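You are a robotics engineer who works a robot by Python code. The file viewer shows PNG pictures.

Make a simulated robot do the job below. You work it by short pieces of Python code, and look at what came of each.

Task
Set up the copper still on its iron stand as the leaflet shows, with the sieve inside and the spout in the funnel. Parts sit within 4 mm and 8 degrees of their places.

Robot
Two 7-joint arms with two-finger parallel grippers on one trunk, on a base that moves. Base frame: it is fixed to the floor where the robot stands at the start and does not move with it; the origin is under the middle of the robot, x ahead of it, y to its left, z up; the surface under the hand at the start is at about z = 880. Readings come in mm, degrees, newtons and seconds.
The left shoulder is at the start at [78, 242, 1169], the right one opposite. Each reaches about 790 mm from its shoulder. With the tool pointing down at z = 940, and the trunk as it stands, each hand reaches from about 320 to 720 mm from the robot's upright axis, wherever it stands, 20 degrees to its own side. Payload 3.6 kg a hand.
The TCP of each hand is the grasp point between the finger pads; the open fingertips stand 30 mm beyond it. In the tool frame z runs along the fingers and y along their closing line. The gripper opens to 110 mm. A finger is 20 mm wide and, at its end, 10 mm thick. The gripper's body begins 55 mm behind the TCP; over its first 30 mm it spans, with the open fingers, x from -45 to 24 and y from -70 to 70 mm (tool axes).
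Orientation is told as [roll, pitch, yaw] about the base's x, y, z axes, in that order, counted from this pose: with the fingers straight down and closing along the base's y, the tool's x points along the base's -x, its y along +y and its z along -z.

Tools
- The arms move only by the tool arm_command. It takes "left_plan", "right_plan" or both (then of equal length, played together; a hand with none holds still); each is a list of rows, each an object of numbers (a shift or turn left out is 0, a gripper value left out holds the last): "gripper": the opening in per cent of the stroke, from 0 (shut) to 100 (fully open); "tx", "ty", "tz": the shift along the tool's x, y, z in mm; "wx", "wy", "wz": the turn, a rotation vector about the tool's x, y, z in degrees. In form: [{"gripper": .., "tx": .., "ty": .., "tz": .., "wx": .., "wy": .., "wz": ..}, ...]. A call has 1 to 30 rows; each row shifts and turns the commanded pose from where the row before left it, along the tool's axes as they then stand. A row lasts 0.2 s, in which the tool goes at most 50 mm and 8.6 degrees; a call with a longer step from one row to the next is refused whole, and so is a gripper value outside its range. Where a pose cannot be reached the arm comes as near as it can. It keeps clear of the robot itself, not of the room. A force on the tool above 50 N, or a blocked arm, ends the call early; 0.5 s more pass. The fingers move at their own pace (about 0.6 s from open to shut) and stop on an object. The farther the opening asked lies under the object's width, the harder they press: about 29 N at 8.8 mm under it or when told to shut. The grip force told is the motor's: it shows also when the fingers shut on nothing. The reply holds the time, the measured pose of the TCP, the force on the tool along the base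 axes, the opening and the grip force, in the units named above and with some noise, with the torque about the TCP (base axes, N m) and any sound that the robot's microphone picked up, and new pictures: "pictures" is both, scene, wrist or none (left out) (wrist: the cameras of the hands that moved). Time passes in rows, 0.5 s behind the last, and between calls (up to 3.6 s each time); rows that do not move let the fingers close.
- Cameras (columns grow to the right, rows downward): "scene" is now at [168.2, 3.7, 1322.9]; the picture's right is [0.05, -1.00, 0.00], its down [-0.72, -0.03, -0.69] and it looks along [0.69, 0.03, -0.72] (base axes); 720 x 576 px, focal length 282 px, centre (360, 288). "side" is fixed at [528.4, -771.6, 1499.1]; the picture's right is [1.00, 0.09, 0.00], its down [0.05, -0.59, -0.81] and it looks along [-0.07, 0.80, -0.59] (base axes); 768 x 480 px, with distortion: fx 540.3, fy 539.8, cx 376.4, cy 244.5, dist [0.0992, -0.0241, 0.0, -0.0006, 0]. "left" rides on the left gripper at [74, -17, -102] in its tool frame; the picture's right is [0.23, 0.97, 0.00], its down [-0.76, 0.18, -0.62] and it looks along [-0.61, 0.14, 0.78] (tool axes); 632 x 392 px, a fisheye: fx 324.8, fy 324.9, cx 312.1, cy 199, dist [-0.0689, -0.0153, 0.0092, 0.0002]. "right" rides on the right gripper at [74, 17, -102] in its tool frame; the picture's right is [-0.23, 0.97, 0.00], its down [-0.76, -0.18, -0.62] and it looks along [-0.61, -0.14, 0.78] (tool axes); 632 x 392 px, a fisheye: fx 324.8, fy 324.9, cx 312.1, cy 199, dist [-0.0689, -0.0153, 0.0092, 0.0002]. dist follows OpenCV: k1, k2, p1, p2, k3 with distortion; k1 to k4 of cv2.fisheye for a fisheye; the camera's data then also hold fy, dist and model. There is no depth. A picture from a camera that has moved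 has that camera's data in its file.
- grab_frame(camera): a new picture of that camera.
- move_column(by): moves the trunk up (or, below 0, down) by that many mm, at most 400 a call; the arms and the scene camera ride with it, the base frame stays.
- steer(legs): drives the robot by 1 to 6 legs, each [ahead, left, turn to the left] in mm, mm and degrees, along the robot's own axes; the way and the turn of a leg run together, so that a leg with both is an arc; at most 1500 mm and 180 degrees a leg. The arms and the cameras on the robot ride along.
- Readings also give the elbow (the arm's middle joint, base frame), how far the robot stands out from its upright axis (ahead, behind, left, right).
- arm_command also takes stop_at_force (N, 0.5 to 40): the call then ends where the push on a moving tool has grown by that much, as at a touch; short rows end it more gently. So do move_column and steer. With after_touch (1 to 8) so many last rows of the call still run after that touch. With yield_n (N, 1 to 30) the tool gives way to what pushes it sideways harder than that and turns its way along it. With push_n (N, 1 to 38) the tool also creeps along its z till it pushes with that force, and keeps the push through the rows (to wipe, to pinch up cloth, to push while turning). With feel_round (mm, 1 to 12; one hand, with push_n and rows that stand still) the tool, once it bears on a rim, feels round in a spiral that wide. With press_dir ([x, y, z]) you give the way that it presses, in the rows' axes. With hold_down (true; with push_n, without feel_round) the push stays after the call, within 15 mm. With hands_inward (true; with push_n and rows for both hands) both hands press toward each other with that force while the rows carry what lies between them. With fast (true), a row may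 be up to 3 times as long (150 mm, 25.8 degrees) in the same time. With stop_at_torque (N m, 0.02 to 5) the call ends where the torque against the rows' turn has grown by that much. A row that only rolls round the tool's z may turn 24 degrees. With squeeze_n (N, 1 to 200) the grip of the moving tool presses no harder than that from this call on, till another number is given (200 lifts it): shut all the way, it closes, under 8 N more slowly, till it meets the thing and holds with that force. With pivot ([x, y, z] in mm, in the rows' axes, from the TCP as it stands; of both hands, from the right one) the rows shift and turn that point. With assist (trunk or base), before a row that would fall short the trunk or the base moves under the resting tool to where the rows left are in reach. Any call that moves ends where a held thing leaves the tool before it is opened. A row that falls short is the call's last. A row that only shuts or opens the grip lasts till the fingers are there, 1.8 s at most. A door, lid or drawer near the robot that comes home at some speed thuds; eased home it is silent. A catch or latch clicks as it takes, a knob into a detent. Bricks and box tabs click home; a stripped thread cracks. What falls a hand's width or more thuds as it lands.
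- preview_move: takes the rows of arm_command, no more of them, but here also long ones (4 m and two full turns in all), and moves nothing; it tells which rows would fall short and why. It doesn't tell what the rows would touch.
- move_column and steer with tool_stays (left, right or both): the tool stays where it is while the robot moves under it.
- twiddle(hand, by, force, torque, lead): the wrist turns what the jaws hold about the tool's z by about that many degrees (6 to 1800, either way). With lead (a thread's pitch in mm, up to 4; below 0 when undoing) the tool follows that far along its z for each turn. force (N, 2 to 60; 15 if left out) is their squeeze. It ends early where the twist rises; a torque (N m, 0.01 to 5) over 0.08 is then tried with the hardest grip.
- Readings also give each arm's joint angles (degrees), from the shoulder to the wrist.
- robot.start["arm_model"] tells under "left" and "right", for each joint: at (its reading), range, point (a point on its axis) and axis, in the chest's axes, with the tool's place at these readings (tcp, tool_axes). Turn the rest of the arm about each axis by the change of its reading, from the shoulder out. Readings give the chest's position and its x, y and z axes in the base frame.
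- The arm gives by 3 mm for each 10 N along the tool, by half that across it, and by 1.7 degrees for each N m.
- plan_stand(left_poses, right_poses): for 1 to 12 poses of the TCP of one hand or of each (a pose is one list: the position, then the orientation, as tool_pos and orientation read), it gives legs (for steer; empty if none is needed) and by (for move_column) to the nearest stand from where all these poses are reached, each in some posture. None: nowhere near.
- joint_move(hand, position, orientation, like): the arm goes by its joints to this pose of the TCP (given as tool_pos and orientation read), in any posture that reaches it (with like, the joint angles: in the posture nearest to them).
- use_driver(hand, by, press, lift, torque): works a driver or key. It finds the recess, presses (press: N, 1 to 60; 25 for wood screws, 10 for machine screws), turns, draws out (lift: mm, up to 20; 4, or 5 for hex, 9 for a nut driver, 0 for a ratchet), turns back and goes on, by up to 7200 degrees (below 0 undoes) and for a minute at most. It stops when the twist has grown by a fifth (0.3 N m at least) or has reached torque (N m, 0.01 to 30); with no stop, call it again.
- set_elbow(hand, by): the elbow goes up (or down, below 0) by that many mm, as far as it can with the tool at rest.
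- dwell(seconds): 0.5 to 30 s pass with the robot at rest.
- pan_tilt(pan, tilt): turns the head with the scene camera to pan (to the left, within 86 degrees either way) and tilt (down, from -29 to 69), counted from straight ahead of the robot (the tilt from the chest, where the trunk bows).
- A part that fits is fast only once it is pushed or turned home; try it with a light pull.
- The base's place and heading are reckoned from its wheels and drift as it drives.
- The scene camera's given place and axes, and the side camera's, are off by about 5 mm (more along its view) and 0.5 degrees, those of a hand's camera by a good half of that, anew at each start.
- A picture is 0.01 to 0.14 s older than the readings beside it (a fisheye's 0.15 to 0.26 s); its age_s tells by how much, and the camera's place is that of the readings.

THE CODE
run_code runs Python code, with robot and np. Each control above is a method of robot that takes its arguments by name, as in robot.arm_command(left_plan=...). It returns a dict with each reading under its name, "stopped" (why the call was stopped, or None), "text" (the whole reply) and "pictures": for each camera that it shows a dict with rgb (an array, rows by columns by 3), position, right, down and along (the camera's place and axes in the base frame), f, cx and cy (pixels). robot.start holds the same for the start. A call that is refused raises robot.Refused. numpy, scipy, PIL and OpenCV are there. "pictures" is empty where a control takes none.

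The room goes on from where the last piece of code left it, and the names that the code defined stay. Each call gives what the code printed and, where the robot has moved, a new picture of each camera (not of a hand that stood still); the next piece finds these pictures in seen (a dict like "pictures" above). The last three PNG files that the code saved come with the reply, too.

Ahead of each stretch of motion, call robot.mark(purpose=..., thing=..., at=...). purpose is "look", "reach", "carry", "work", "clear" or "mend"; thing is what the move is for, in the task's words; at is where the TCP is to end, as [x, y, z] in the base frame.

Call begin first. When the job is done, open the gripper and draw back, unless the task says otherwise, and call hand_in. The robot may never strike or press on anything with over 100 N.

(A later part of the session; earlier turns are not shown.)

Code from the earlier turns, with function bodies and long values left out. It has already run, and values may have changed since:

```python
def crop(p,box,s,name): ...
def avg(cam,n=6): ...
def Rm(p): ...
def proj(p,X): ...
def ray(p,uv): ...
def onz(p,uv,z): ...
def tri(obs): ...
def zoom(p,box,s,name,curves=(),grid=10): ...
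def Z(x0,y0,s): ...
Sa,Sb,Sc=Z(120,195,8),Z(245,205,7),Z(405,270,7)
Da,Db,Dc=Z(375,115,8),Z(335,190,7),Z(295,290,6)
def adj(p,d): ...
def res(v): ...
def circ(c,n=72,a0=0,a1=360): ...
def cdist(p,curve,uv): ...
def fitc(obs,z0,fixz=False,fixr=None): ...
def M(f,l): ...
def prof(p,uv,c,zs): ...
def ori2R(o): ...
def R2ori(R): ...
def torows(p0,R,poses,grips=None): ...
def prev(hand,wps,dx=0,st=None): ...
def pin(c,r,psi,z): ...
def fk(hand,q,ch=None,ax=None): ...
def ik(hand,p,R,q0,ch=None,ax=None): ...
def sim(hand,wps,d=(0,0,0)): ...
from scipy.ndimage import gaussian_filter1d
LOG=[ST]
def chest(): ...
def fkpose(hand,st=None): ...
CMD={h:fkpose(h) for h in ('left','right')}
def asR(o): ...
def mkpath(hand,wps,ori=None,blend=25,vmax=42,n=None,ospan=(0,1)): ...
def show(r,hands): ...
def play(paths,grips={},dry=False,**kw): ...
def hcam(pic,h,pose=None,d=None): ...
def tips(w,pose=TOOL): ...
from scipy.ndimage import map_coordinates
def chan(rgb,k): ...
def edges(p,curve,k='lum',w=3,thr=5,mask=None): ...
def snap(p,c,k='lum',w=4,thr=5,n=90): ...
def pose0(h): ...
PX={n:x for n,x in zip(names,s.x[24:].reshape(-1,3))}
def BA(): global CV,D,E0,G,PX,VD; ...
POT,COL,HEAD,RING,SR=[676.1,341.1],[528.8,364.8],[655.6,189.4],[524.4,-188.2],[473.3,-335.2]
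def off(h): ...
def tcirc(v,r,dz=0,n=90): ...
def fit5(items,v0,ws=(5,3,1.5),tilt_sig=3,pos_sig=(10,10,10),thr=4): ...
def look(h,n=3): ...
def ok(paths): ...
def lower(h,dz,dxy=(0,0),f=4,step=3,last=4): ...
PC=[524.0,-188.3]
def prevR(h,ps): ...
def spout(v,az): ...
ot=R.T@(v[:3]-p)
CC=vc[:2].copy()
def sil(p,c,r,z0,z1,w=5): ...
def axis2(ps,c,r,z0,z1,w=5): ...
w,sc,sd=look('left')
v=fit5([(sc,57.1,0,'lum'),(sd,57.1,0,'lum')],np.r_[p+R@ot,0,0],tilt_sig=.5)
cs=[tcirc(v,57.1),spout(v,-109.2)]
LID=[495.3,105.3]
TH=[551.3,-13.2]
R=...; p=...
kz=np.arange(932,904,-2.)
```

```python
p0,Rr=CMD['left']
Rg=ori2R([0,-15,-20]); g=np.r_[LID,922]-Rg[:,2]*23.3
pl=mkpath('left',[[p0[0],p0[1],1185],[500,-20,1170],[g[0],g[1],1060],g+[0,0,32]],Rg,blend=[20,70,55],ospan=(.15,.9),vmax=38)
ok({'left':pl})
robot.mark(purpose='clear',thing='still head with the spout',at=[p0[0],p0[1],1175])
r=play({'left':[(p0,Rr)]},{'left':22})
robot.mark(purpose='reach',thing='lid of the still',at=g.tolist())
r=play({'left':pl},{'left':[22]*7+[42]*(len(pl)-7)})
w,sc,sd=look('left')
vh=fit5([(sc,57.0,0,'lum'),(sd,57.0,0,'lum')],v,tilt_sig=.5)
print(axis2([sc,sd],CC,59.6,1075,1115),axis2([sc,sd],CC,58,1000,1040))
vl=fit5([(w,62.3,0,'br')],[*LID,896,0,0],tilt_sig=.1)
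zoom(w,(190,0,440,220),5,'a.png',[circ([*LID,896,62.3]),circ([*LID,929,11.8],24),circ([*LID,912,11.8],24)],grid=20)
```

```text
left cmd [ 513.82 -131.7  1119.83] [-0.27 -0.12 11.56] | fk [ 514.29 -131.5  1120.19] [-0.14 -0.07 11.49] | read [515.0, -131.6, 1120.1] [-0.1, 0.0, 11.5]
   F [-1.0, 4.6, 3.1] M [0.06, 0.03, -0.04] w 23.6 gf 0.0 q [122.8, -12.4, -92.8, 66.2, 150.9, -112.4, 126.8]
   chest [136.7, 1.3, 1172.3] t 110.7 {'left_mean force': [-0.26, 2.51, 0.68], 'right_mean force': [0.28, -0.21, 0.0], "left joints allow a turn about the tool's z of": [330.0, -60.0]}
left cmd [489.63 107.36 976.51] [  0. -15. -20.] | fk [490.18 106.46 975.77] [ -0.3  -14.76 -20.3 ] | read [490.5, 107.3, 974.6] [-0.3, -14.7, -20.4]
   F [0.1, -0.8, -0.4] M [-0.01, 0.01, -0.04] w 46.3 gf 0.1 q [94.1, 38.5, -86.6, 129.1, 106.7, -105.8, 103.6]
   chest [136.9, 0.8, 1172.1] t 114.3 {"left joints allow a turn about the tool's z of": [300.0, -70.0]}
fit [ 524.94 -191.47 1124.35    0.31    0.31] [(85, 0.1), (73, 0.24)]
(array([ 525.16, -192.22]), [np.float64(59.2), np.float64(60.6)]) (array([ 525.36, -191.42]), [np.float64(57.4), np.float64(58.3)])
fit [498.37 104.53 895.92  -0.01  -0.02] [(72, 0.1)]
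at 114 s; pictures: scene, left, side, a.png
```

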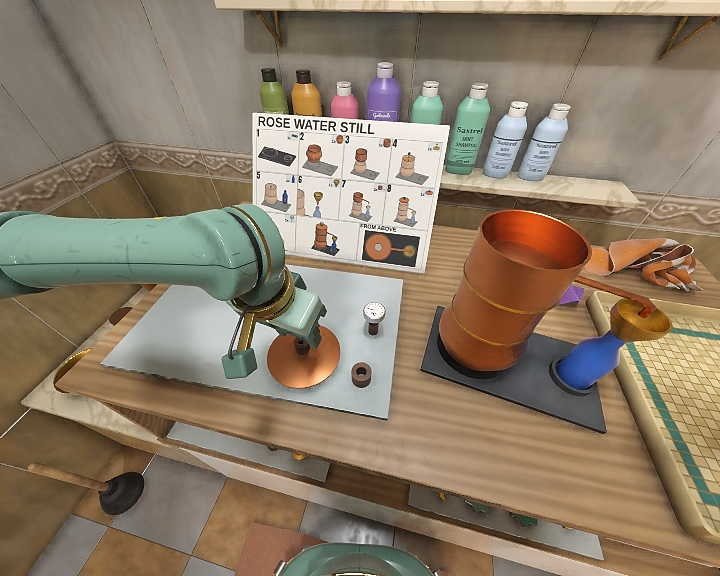

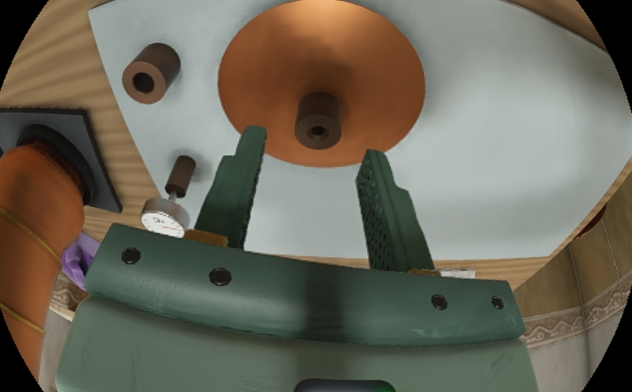

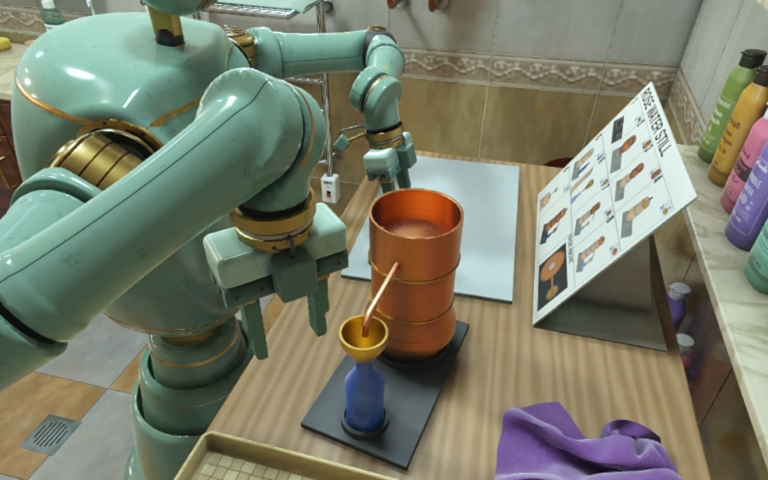

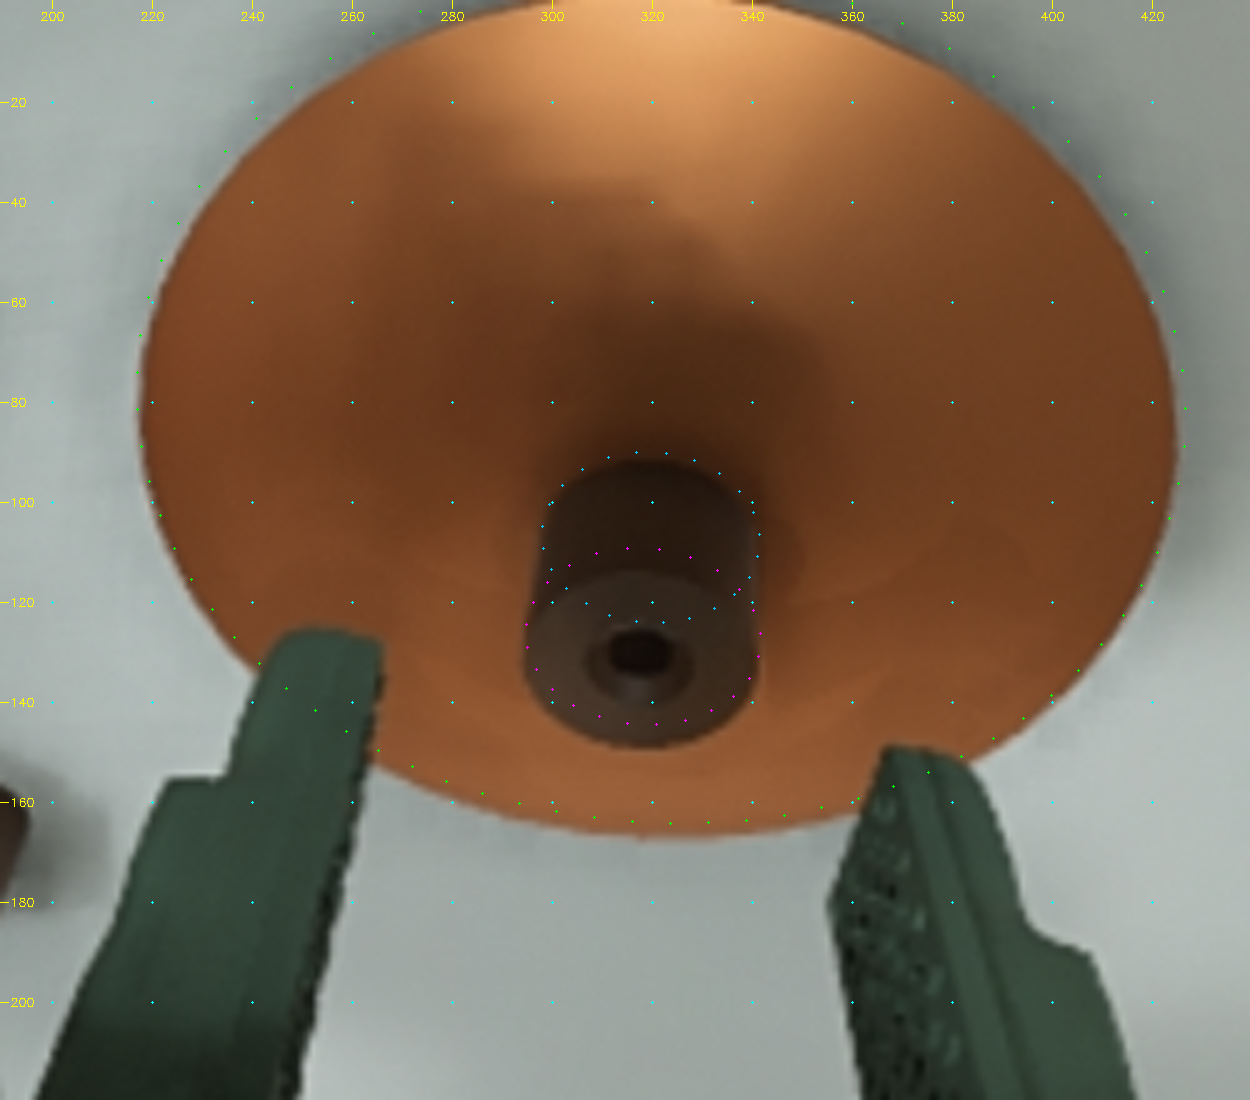

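```python
KEEP=[(w,sc,sd,fkpose('left'))]
print('pot belly',axis2([sc,sd],PC,67.5,934,942),'neck',axis2([sc,sd],PC,56.3,970,976,3))
print('col',axis2([sc,sd],CC,58,995,1015),axis2([sc,sd],CC,58,1015,1035))
print('head',axis2([sc,sd],CC,59.6,1070,1095),axis2([sc,sd],CC,59.6,1095,1120))
print('bottle',axis2([sc,sd],SR,24.2,905,930),axis2([sc,sd],SR,24.2,930,955))
st=np.vstack([np.linspace(PX[a],PX[b],25) for a,b in (('stNL','stFL'),('stFL','stFR'),('stFR','stNR'),('stNR','stNL'))])
cs=[st,circ([*RING,1124.4,57]),circ([*RING,1057,61]),circ([*RING,985,59.3]),circ([*RING,938,67.5])]
zoom(sd,(295,180,480,475),4,'a.png',cs,grid=0);zoom(sc,(410,195,690,440),5,'b.png',cs,grid=0)
```

```text
pot belly (array([ 525.36, -189.27]), [np.float64(66.5), np.float64(67.2)]) neck (array([ 526.46, -191.8 ]), [np.float64(57.8), np.float64(55.8)])
col (array([ 525.36, -191.12]), [np.float64(57.9), np.float64(58.3)]) (array([ 525.31, -191.64]), [np.float64(57.2), np.float64(58.3)])
head (array([ 525.41, -191.71]), [np.float64(59.2), np.float64(60.5)]) (array([ 525.17, -192.52]), [np.float64(58.9), np.float64(60.6)])
bottle (array([ 473.74, -336.38]), [np.float64(24.2), np.float64(24.3)]) (array([ 473.74, -335.48]), [np.float64(24.6), np.float64(24.1)])
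at 114 s; pictures: a.png, b.png
```

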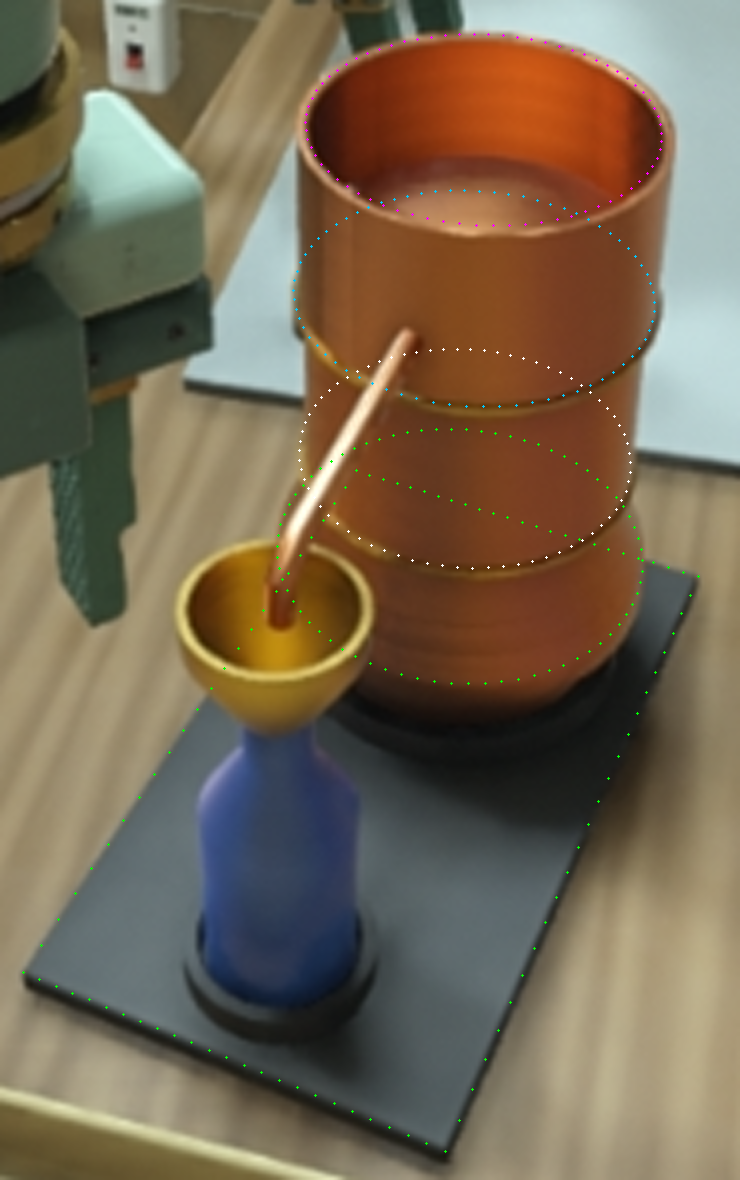

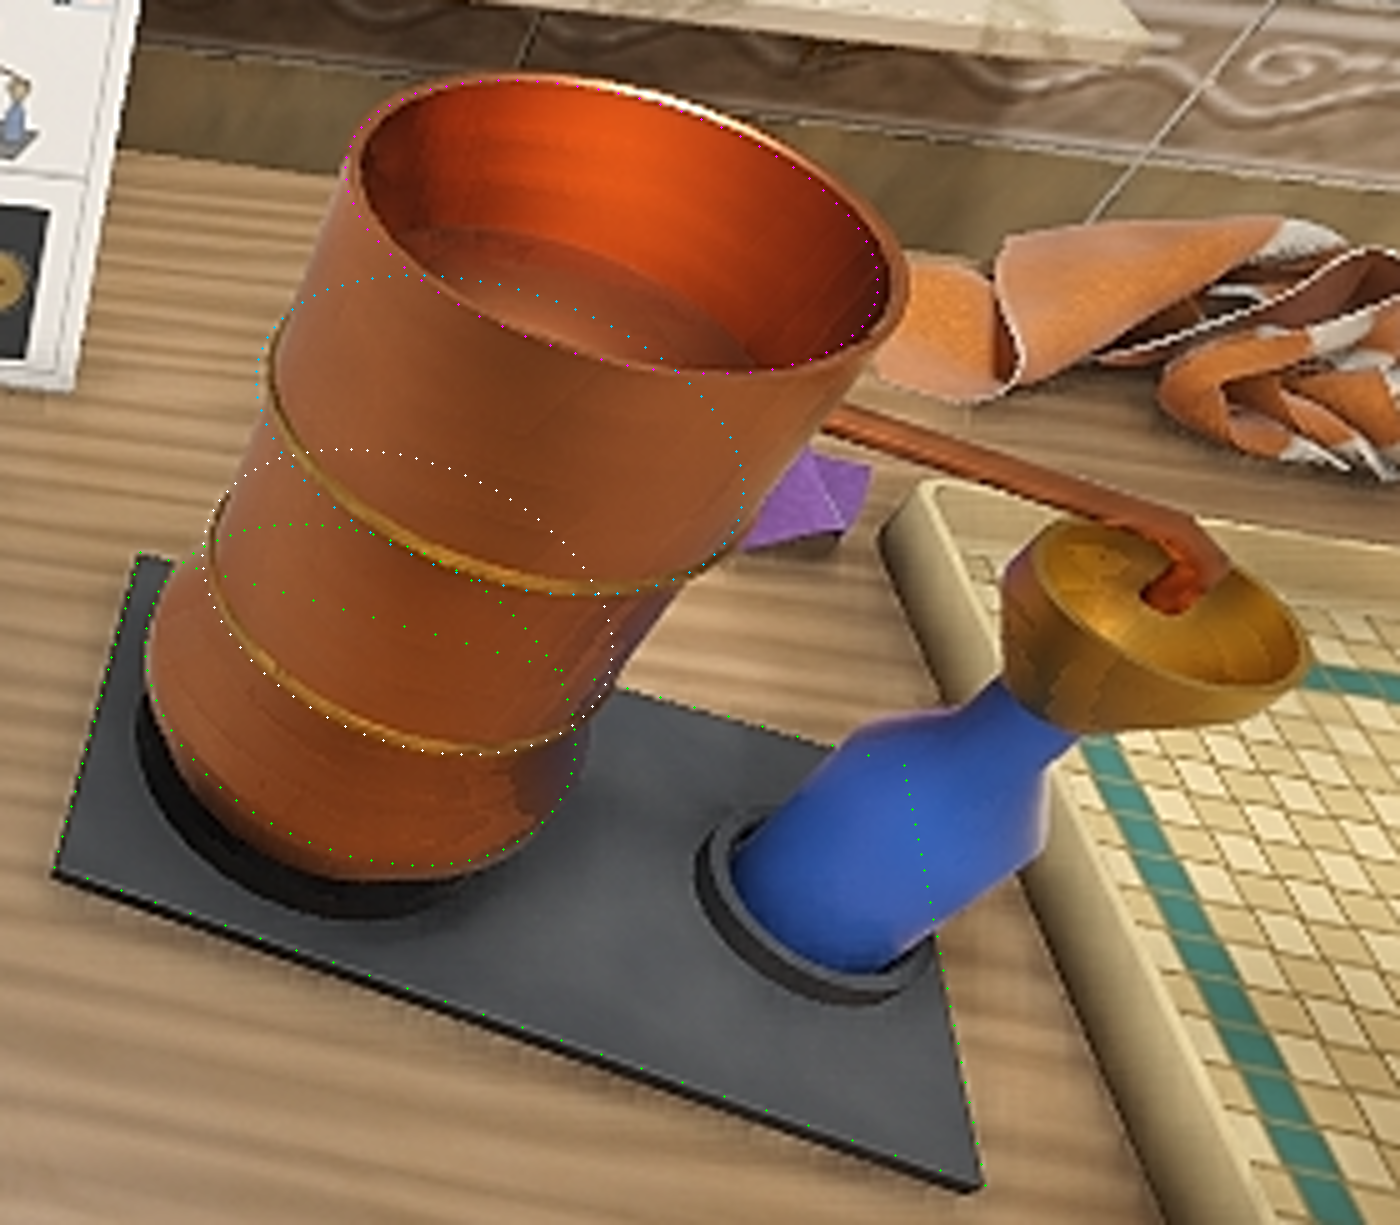

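```python
g=np.r_[496.6,105,922]-Rg[:,2]*23.3
pl=mkpath('left',[g-off('left')*.7],ori2R([0.2,-15.1,-20]),n=5)
r=play({'left':pl+[pl[-1]]*4},{'left':[40,38,36,34,34,34,0,0,0]})
wg,sc,sd=look('left')
assert 19<r['left_grip_width']<27 and r['left_finger_force']>20 and not r['stopped']
robot.mark(purpose='carry',thing='lid of the still',at=[520,-184,1173])
pl=mkpath('left',[CMD['left'][0]+[0,0,14]],n=4)
r=play({'left':pl},{'left':0})
w,sc,sd=look('left')
v1=fit5([(w,62.3,0,'br')],vl+[0,0,13,0,0])
v=fit5([(sc,62.3,0,'br')],np.r_[LID,v1[2],0,0],pos_sig=(10,10,.2),tilt_sig=.2)
zoom(wg,(180,0,450,220),3,'a.png',[],grid=20)
zoom(w,(180,0,450,220),3,'b.png',[tcirc(v1,62.3)],grid=20)
```

```text
left cmd [490.55 107.69 945.02] [  0.2 -15.1 -20. ] | fk [491.78 106.14 944.69] [  0.01 -15.09 -20.43] | read [492.1, 105.9, 942.8] [0.0, -15.1, -20.4]
   F [-0.6, 0.9, 2.2] M [-0.14, -0.1, 0.04] w 23.2 gf 29.4 q [88.6, 38.3, -87.3, 128.4, 100.0, -105.0, 102.6]
   chest [137.1, -1.0, 1171.9] t 116.6 {'left_mean force': [0.15, -0.14, 1.94], 'right_mean force': [-0.26, 0.26, -0.09], "left joints allow a turn about the tool's z of": [280.0, -70.0]}
left cmd [490.55 107.69 959.02] [  0.2 -15.1 -20. ] | fk [490.12 106.33 959.53] [  0.   -15.07 -20.52] | read [490.6, 107.9, 958.7] [0.0, -14.9, -20.4]
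   F [-0.8, 0.4, -1.0] M [-0.04, 0.01, 0.01] w 23.2 gf 29.3 q [91.0, 38.4, -86.8, 129.1, 103.1, -105.8, 103.4]
   chest [137.4, -1.0, 1171.8] t 117.7 {"left joints allow a turn about the tool's z of": [300.0, -70.0]}
fit [496.4  104.24 911.67  -0.25  -0.68] [(74, 0.28)]
fit [492.5  104.34 911.66   0.03  -0.01] [(69, 0.31)]
at 118 s; pictures: scene, left, side, a.png, b.png
```

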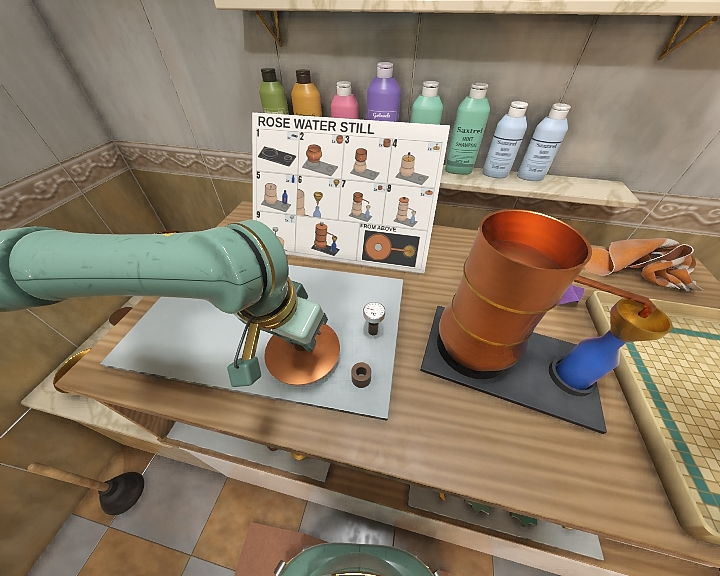

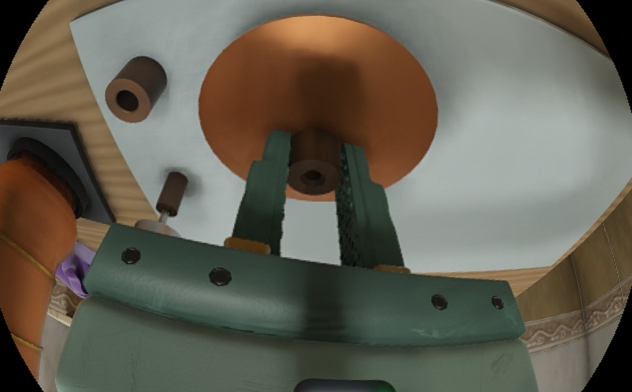

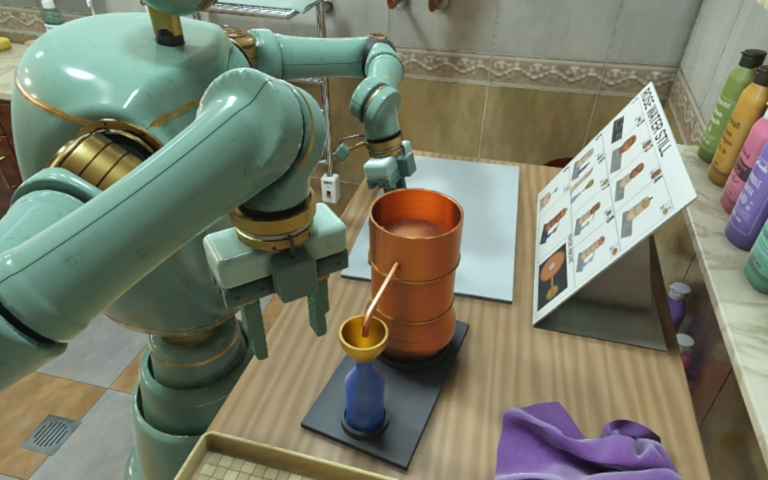

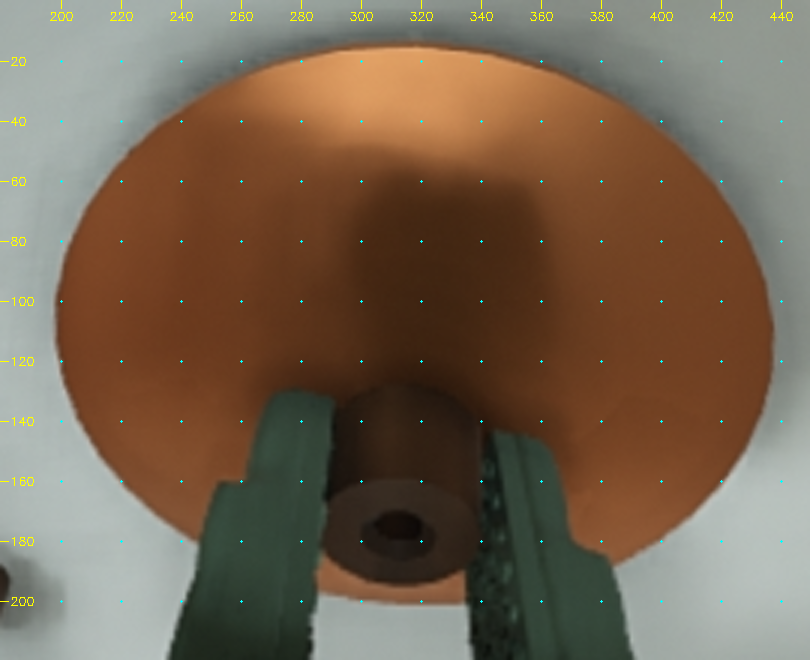

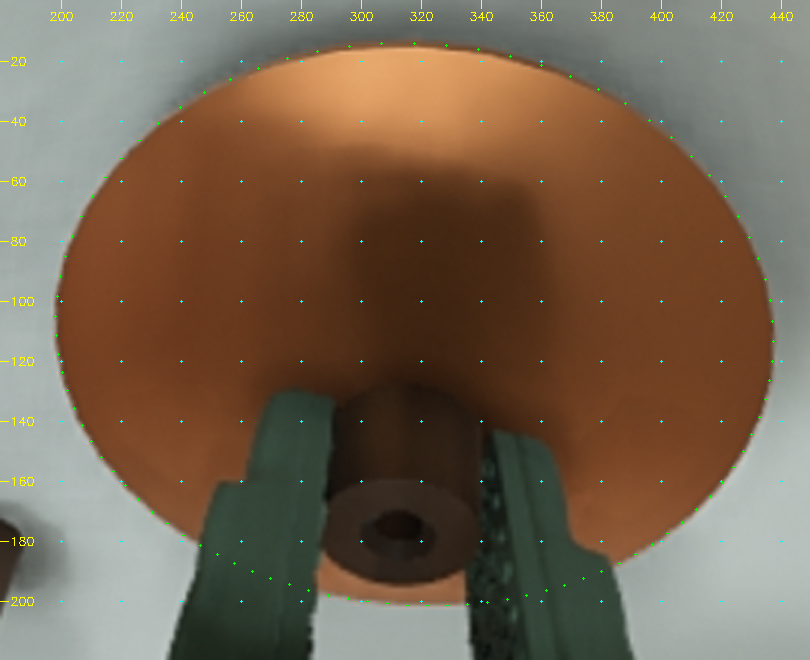

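```python
p,R=fkpose('left'); ot=R.T@(np.array([494,105,911])-p); otw=R.T@(v1[:3]-p); HC=np.array([525.1,-191.5])
Rp=ori2R([0.1,-14.9,-45]); p0=CMD['left'][0]
e=np.r_[HC,1143]-Rp@ot
pl=mkpath('left',[[p0[0],p0[1],1140],[500,10,1207],[e[0],e[1],1207],e],Rp,blend=[60,55,15],vmax=35,ospan=(.1,.8))
print(e,len(pl)); print([(round((q+R_@ot)[1]),round((q+R_@ot)[2]-10)) for q,R_ in pl])
ok({'left':pl}); r=play({'left':pl},{'left':0})
w,sc,sd=look('left')
p,R=fkpose('left'); v=np.r_[p+R@ot,0,0]; print(v)
cs=[tcirc(v,62.3),tcirc(vh,57),tcirc(v,11.8,33,16)]
zoom(sd,(355,130,480,260),8,'a.png',cs,grid=0);zoom(sc,(465,160,625,290),7,'b.png',cs,grid=0);zoom(w,(180,0,450,220),4,'c.png',cs,grid=0)
```

```text
[ 522.16 -188.84 1191.54] 20
[(107, 905), (107, 917), (107, 934), (107, 958), (106, 989), (106, 1021), (102, 1053), (90, 1082), (69, 1106), (42, 1124), (13, 1138), (-18, 1146), (-50, 1148), (-82, 1148), (-114, 1148), (-144, 1148), (-168, 1148), (-185, 1147), (-191, 1138), (-192, 1133)]
left cmd [ 522.16 -188.84 1191.54] [  0.1 -14.9 -45. ] | fk [ 521.3  -190.07 1191.25] [ -0.12 -15.01 -45.19] | read [521.0, -189.9, 1191.7] [-0.1, -15.0, -45.3]
   F [0.1, 0.1, -1.4] M [0.0, 0.04, 0.01] w 23.2 gf 29.8 q [121.2, -19.3, -74.8, 57.2, 134.1, -116.5, 73.5]
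   chest [137.4, -1.1, 1173.6] t 121.9 {"left joints allow a turn about the tool's z of": [250.0, -120.0]}
[ 524.17 -192.94 1142.72    0.      0.  ]
at 122 s; pictures: scene, left, side, a.png, b.png, c.png
```

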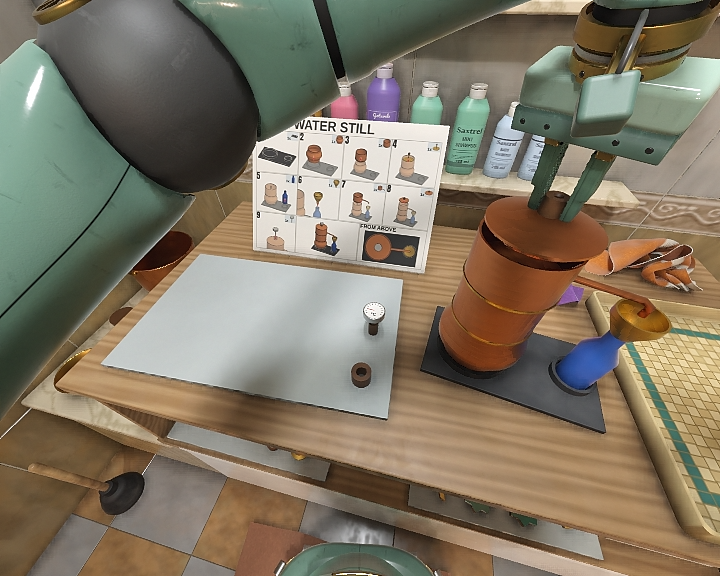

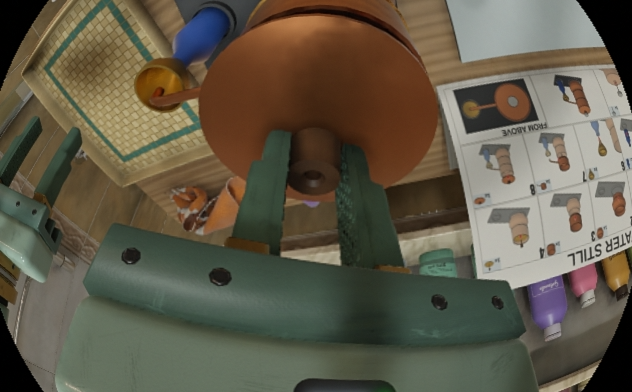

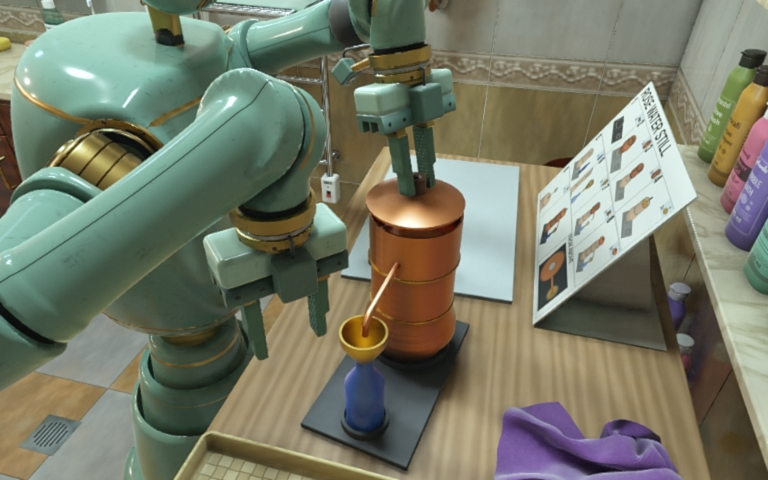

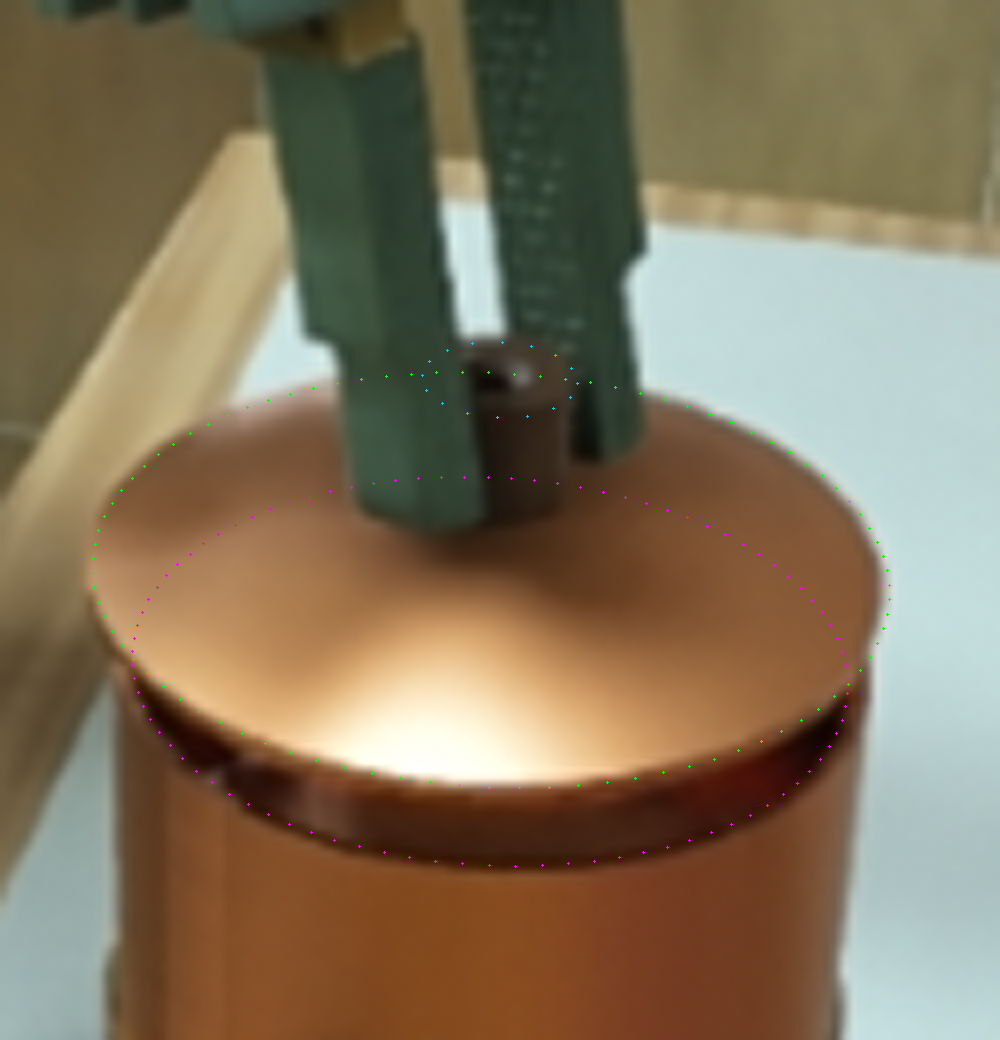

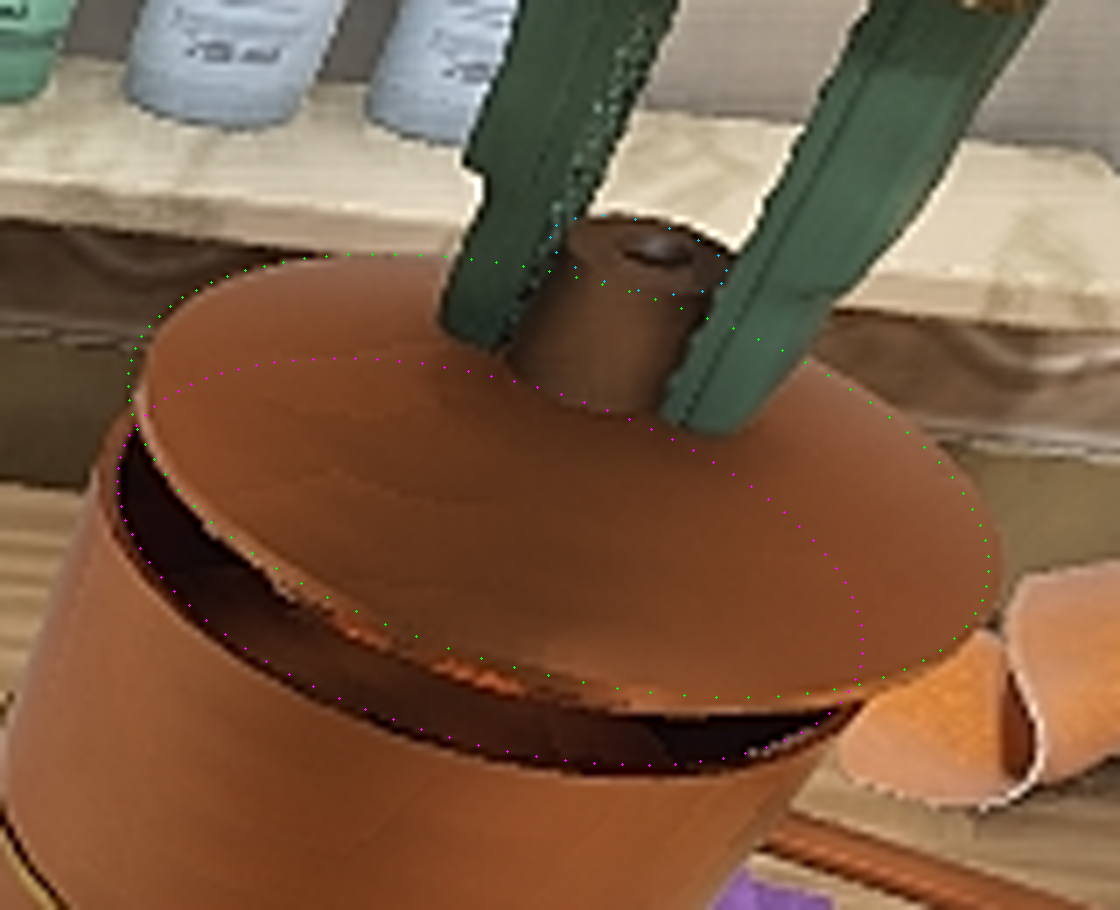

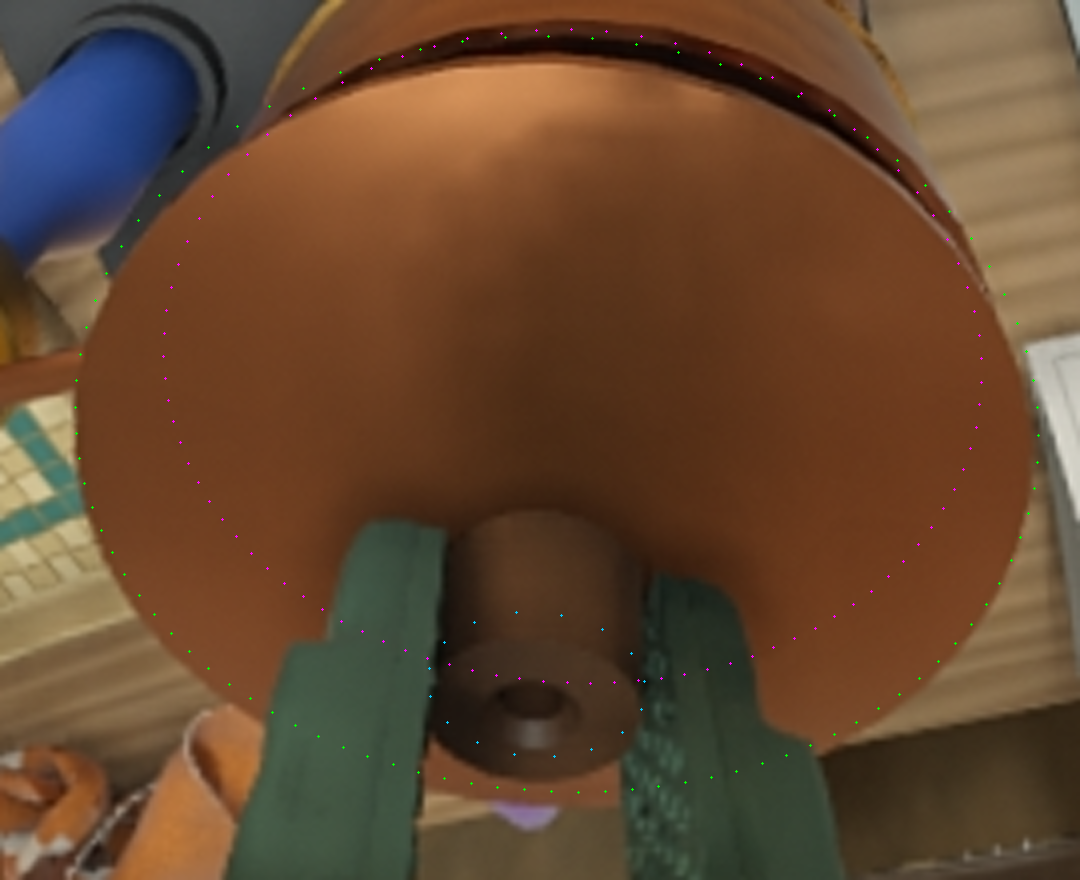

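```python
e1,e2=Z(355,130,8),Z(465,160,7)
print(fitc([(sd,M(e1,[(88,565),(884,590),(200,420),(780,445),(490,793),(240,745),(740,755)])),(sc,M(e2,[(135,395),(1002,565),(200,295),(350,255),(880,405)]))],1143), axis2([sc,sd],HC,59.6,1070,1110))
r=lower('left',15,(1.5,2.3),f=3,step=2.5,last=3)
w,sc,sd=look('left')
p,R=fkpose('left'); v=np.r_[p+R@ot,0,0]; print(v, axis2([sc,sd],HC,59.6,1070,1110))
cs=[tcirc(v,62.3),tcirc(vh,59.6)]
zoom(sd,(355,140,480,270),7,'a.png',cs,grid=0);zoom(sc,(460,170,620,300),6,'b.png',cs,grid=0)
```

```text
(array([ 523.32, -194.15, 1142.71,   62.65]), np.float64(0.393790138691273)) (array([ 525.3 , -192.19]), [np.float64(59.6), np.float64(60.3)])
left cmd [ 523.66 -186.54 1176.54] [  0.1 -14.9 -45. ] | fk [ 523.6  -187.09 1175.56] [ -0.19 -15.   -45.23] | read [523.8, -186.4, 1174.1] [-0.1, -15.0, -45.2]
   F [-0.1, 0.0, -1.1] M [0.02, -0.04, -0.02] w 23.2 gf 29.1 q [119.1, -18.0, -75.7, 60.2, 132.1, -114.8, 73.7]
   chest [137.4, -1.1, 1173.6] t 124.1 {'left_mean force': [0.19, 0.59, -0.95], 'right_mean force': [0.17, 0.31, 0.09], "left joints allow a turn about the tool's z of": [250.0, -120.0]}
[ 526.41 -189.99 1127.03    0.      0.  ] (array([ 525.5 , -192.45]), [np.float64(59.4), np.float64(60.2)])
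at 124 s; pictures: scene, left, side, a.png, b.png
```

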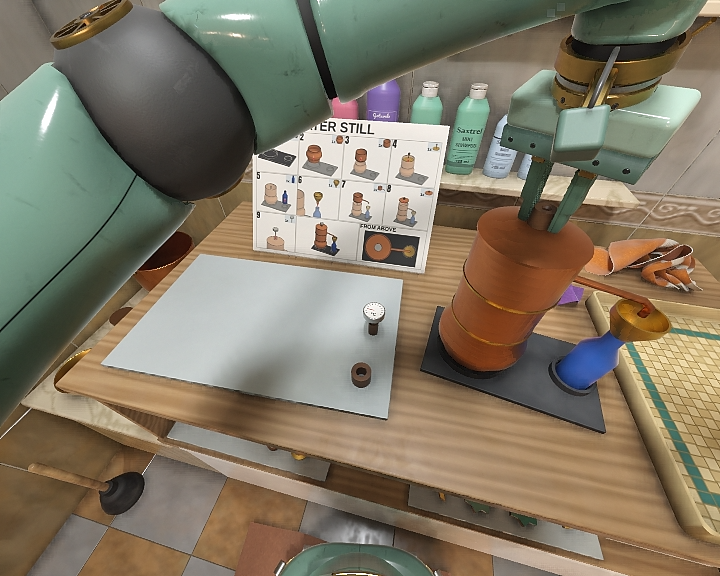

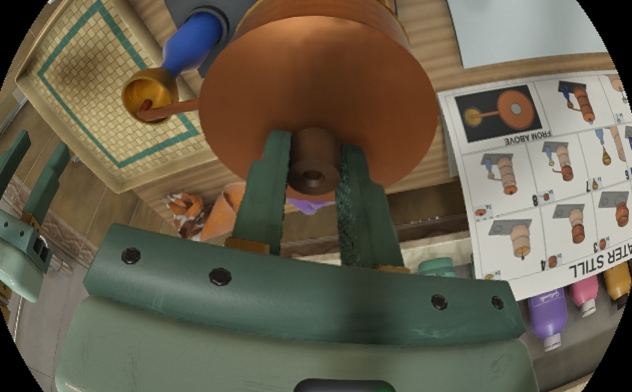

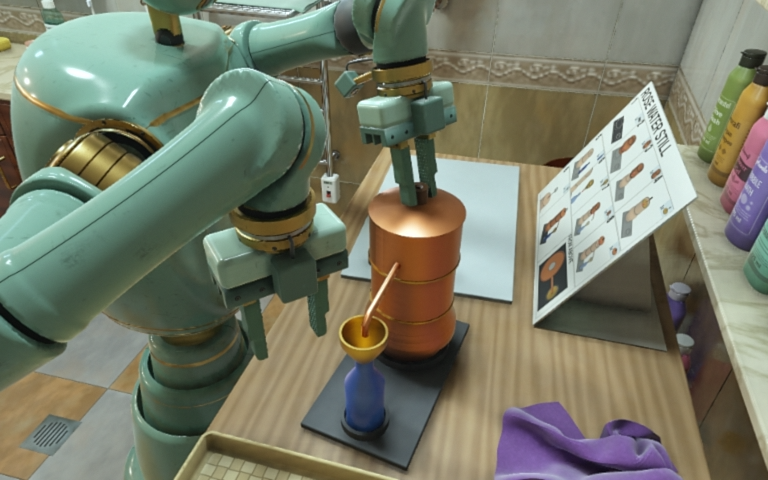

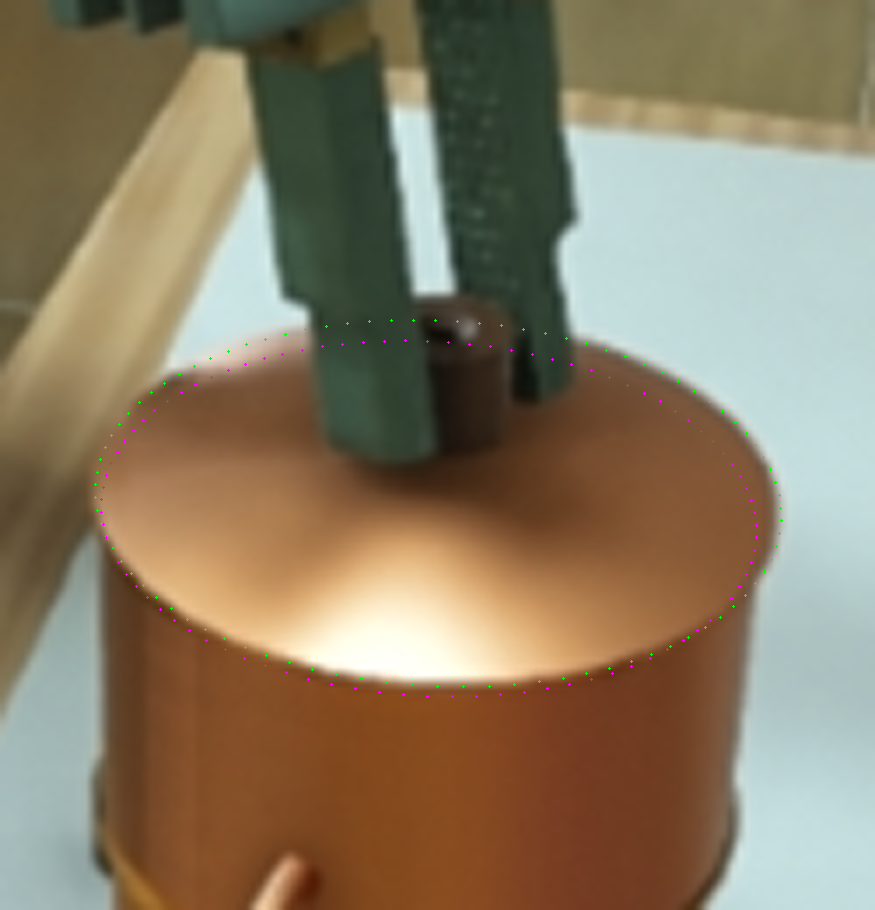

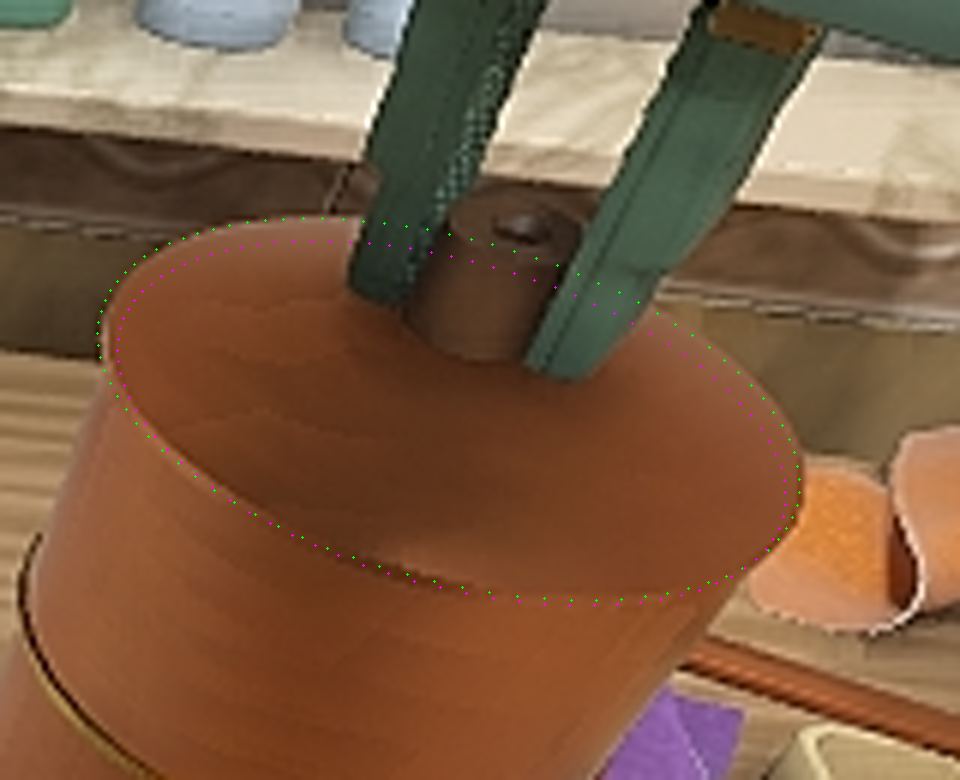

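```python
p,R=CMD['left']; d=np.array([-1.7,4.8,0])
robot.mark(purpose='mend',thing='still head with the spout',at=(p+d).tolist())
ps=[(p+d*t,R) for t in np.linspace(0,1,6)[1:]]
r=play({'left':ps+[ps[-1]]*2},stop_at_force=6)
w,sc,sd=look('left')
def stack():
    print('pot',axis2([sc,sd],PC,67.5,934,942),'\ncol',axis2([sc,sd],CC,58,995,1035),'\nhead',axis2([sc,sd],CC,59.6,1070,1110))
p,R=fkpose('left'); v=np.r_[p+R@ot,0,0]; print(v); stack()
cs=[tcirc(v,62.3),circ([*RING,1057,61]),circ([*RING,985,59.3])]
zoom(sd,(325,170,480,385),5,'a.png',cs,grid=0);zoom(sc,(410,185,690,400),5,'b.png',cs,grid=0)
```

```text
left cmd [ 521.96 -181.74 1176.54] [  0.1 -14.9 -45. ] | fk [ 521.14 -182.39 1174.67] [ -0.05 -14.99 -45.38] | read [521.0, -182.7, 1175.4] [0.0, -15.0, -45.3]
   F [1.2, -0.6, -2.3] M [-0.12, -0.06, 0.01] w 23.2 gf 29.2 q [119.0, -16.8, -75.9, 62.5, 132.3, -114.7, 74.6]
   chest [137.5, -1.5, 1173.6] t 125.7 {'left_mean force': [0.55, -2.59, -0.85], 'right_mean force': [0.01, -0.17, 0.08], "left joints allow a turn about the tool's z of": [260.0, -120.0]}
[ 524.02 -185.22 1126.13    0.      0.  ]
pot (array([ 526.72, -189.93]), [np.float64(66.8), np.float64(65.8)]) 
col (array([ 524.96, -188.94]), [np.float64(57.8), np.float64(58.0)]) 
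head (array([ 524.4 , -187.65]), [np.float64(60.2), np.float64(60.1)])
at 126 s; pictures: scene, left, side, a.png, b.png
```

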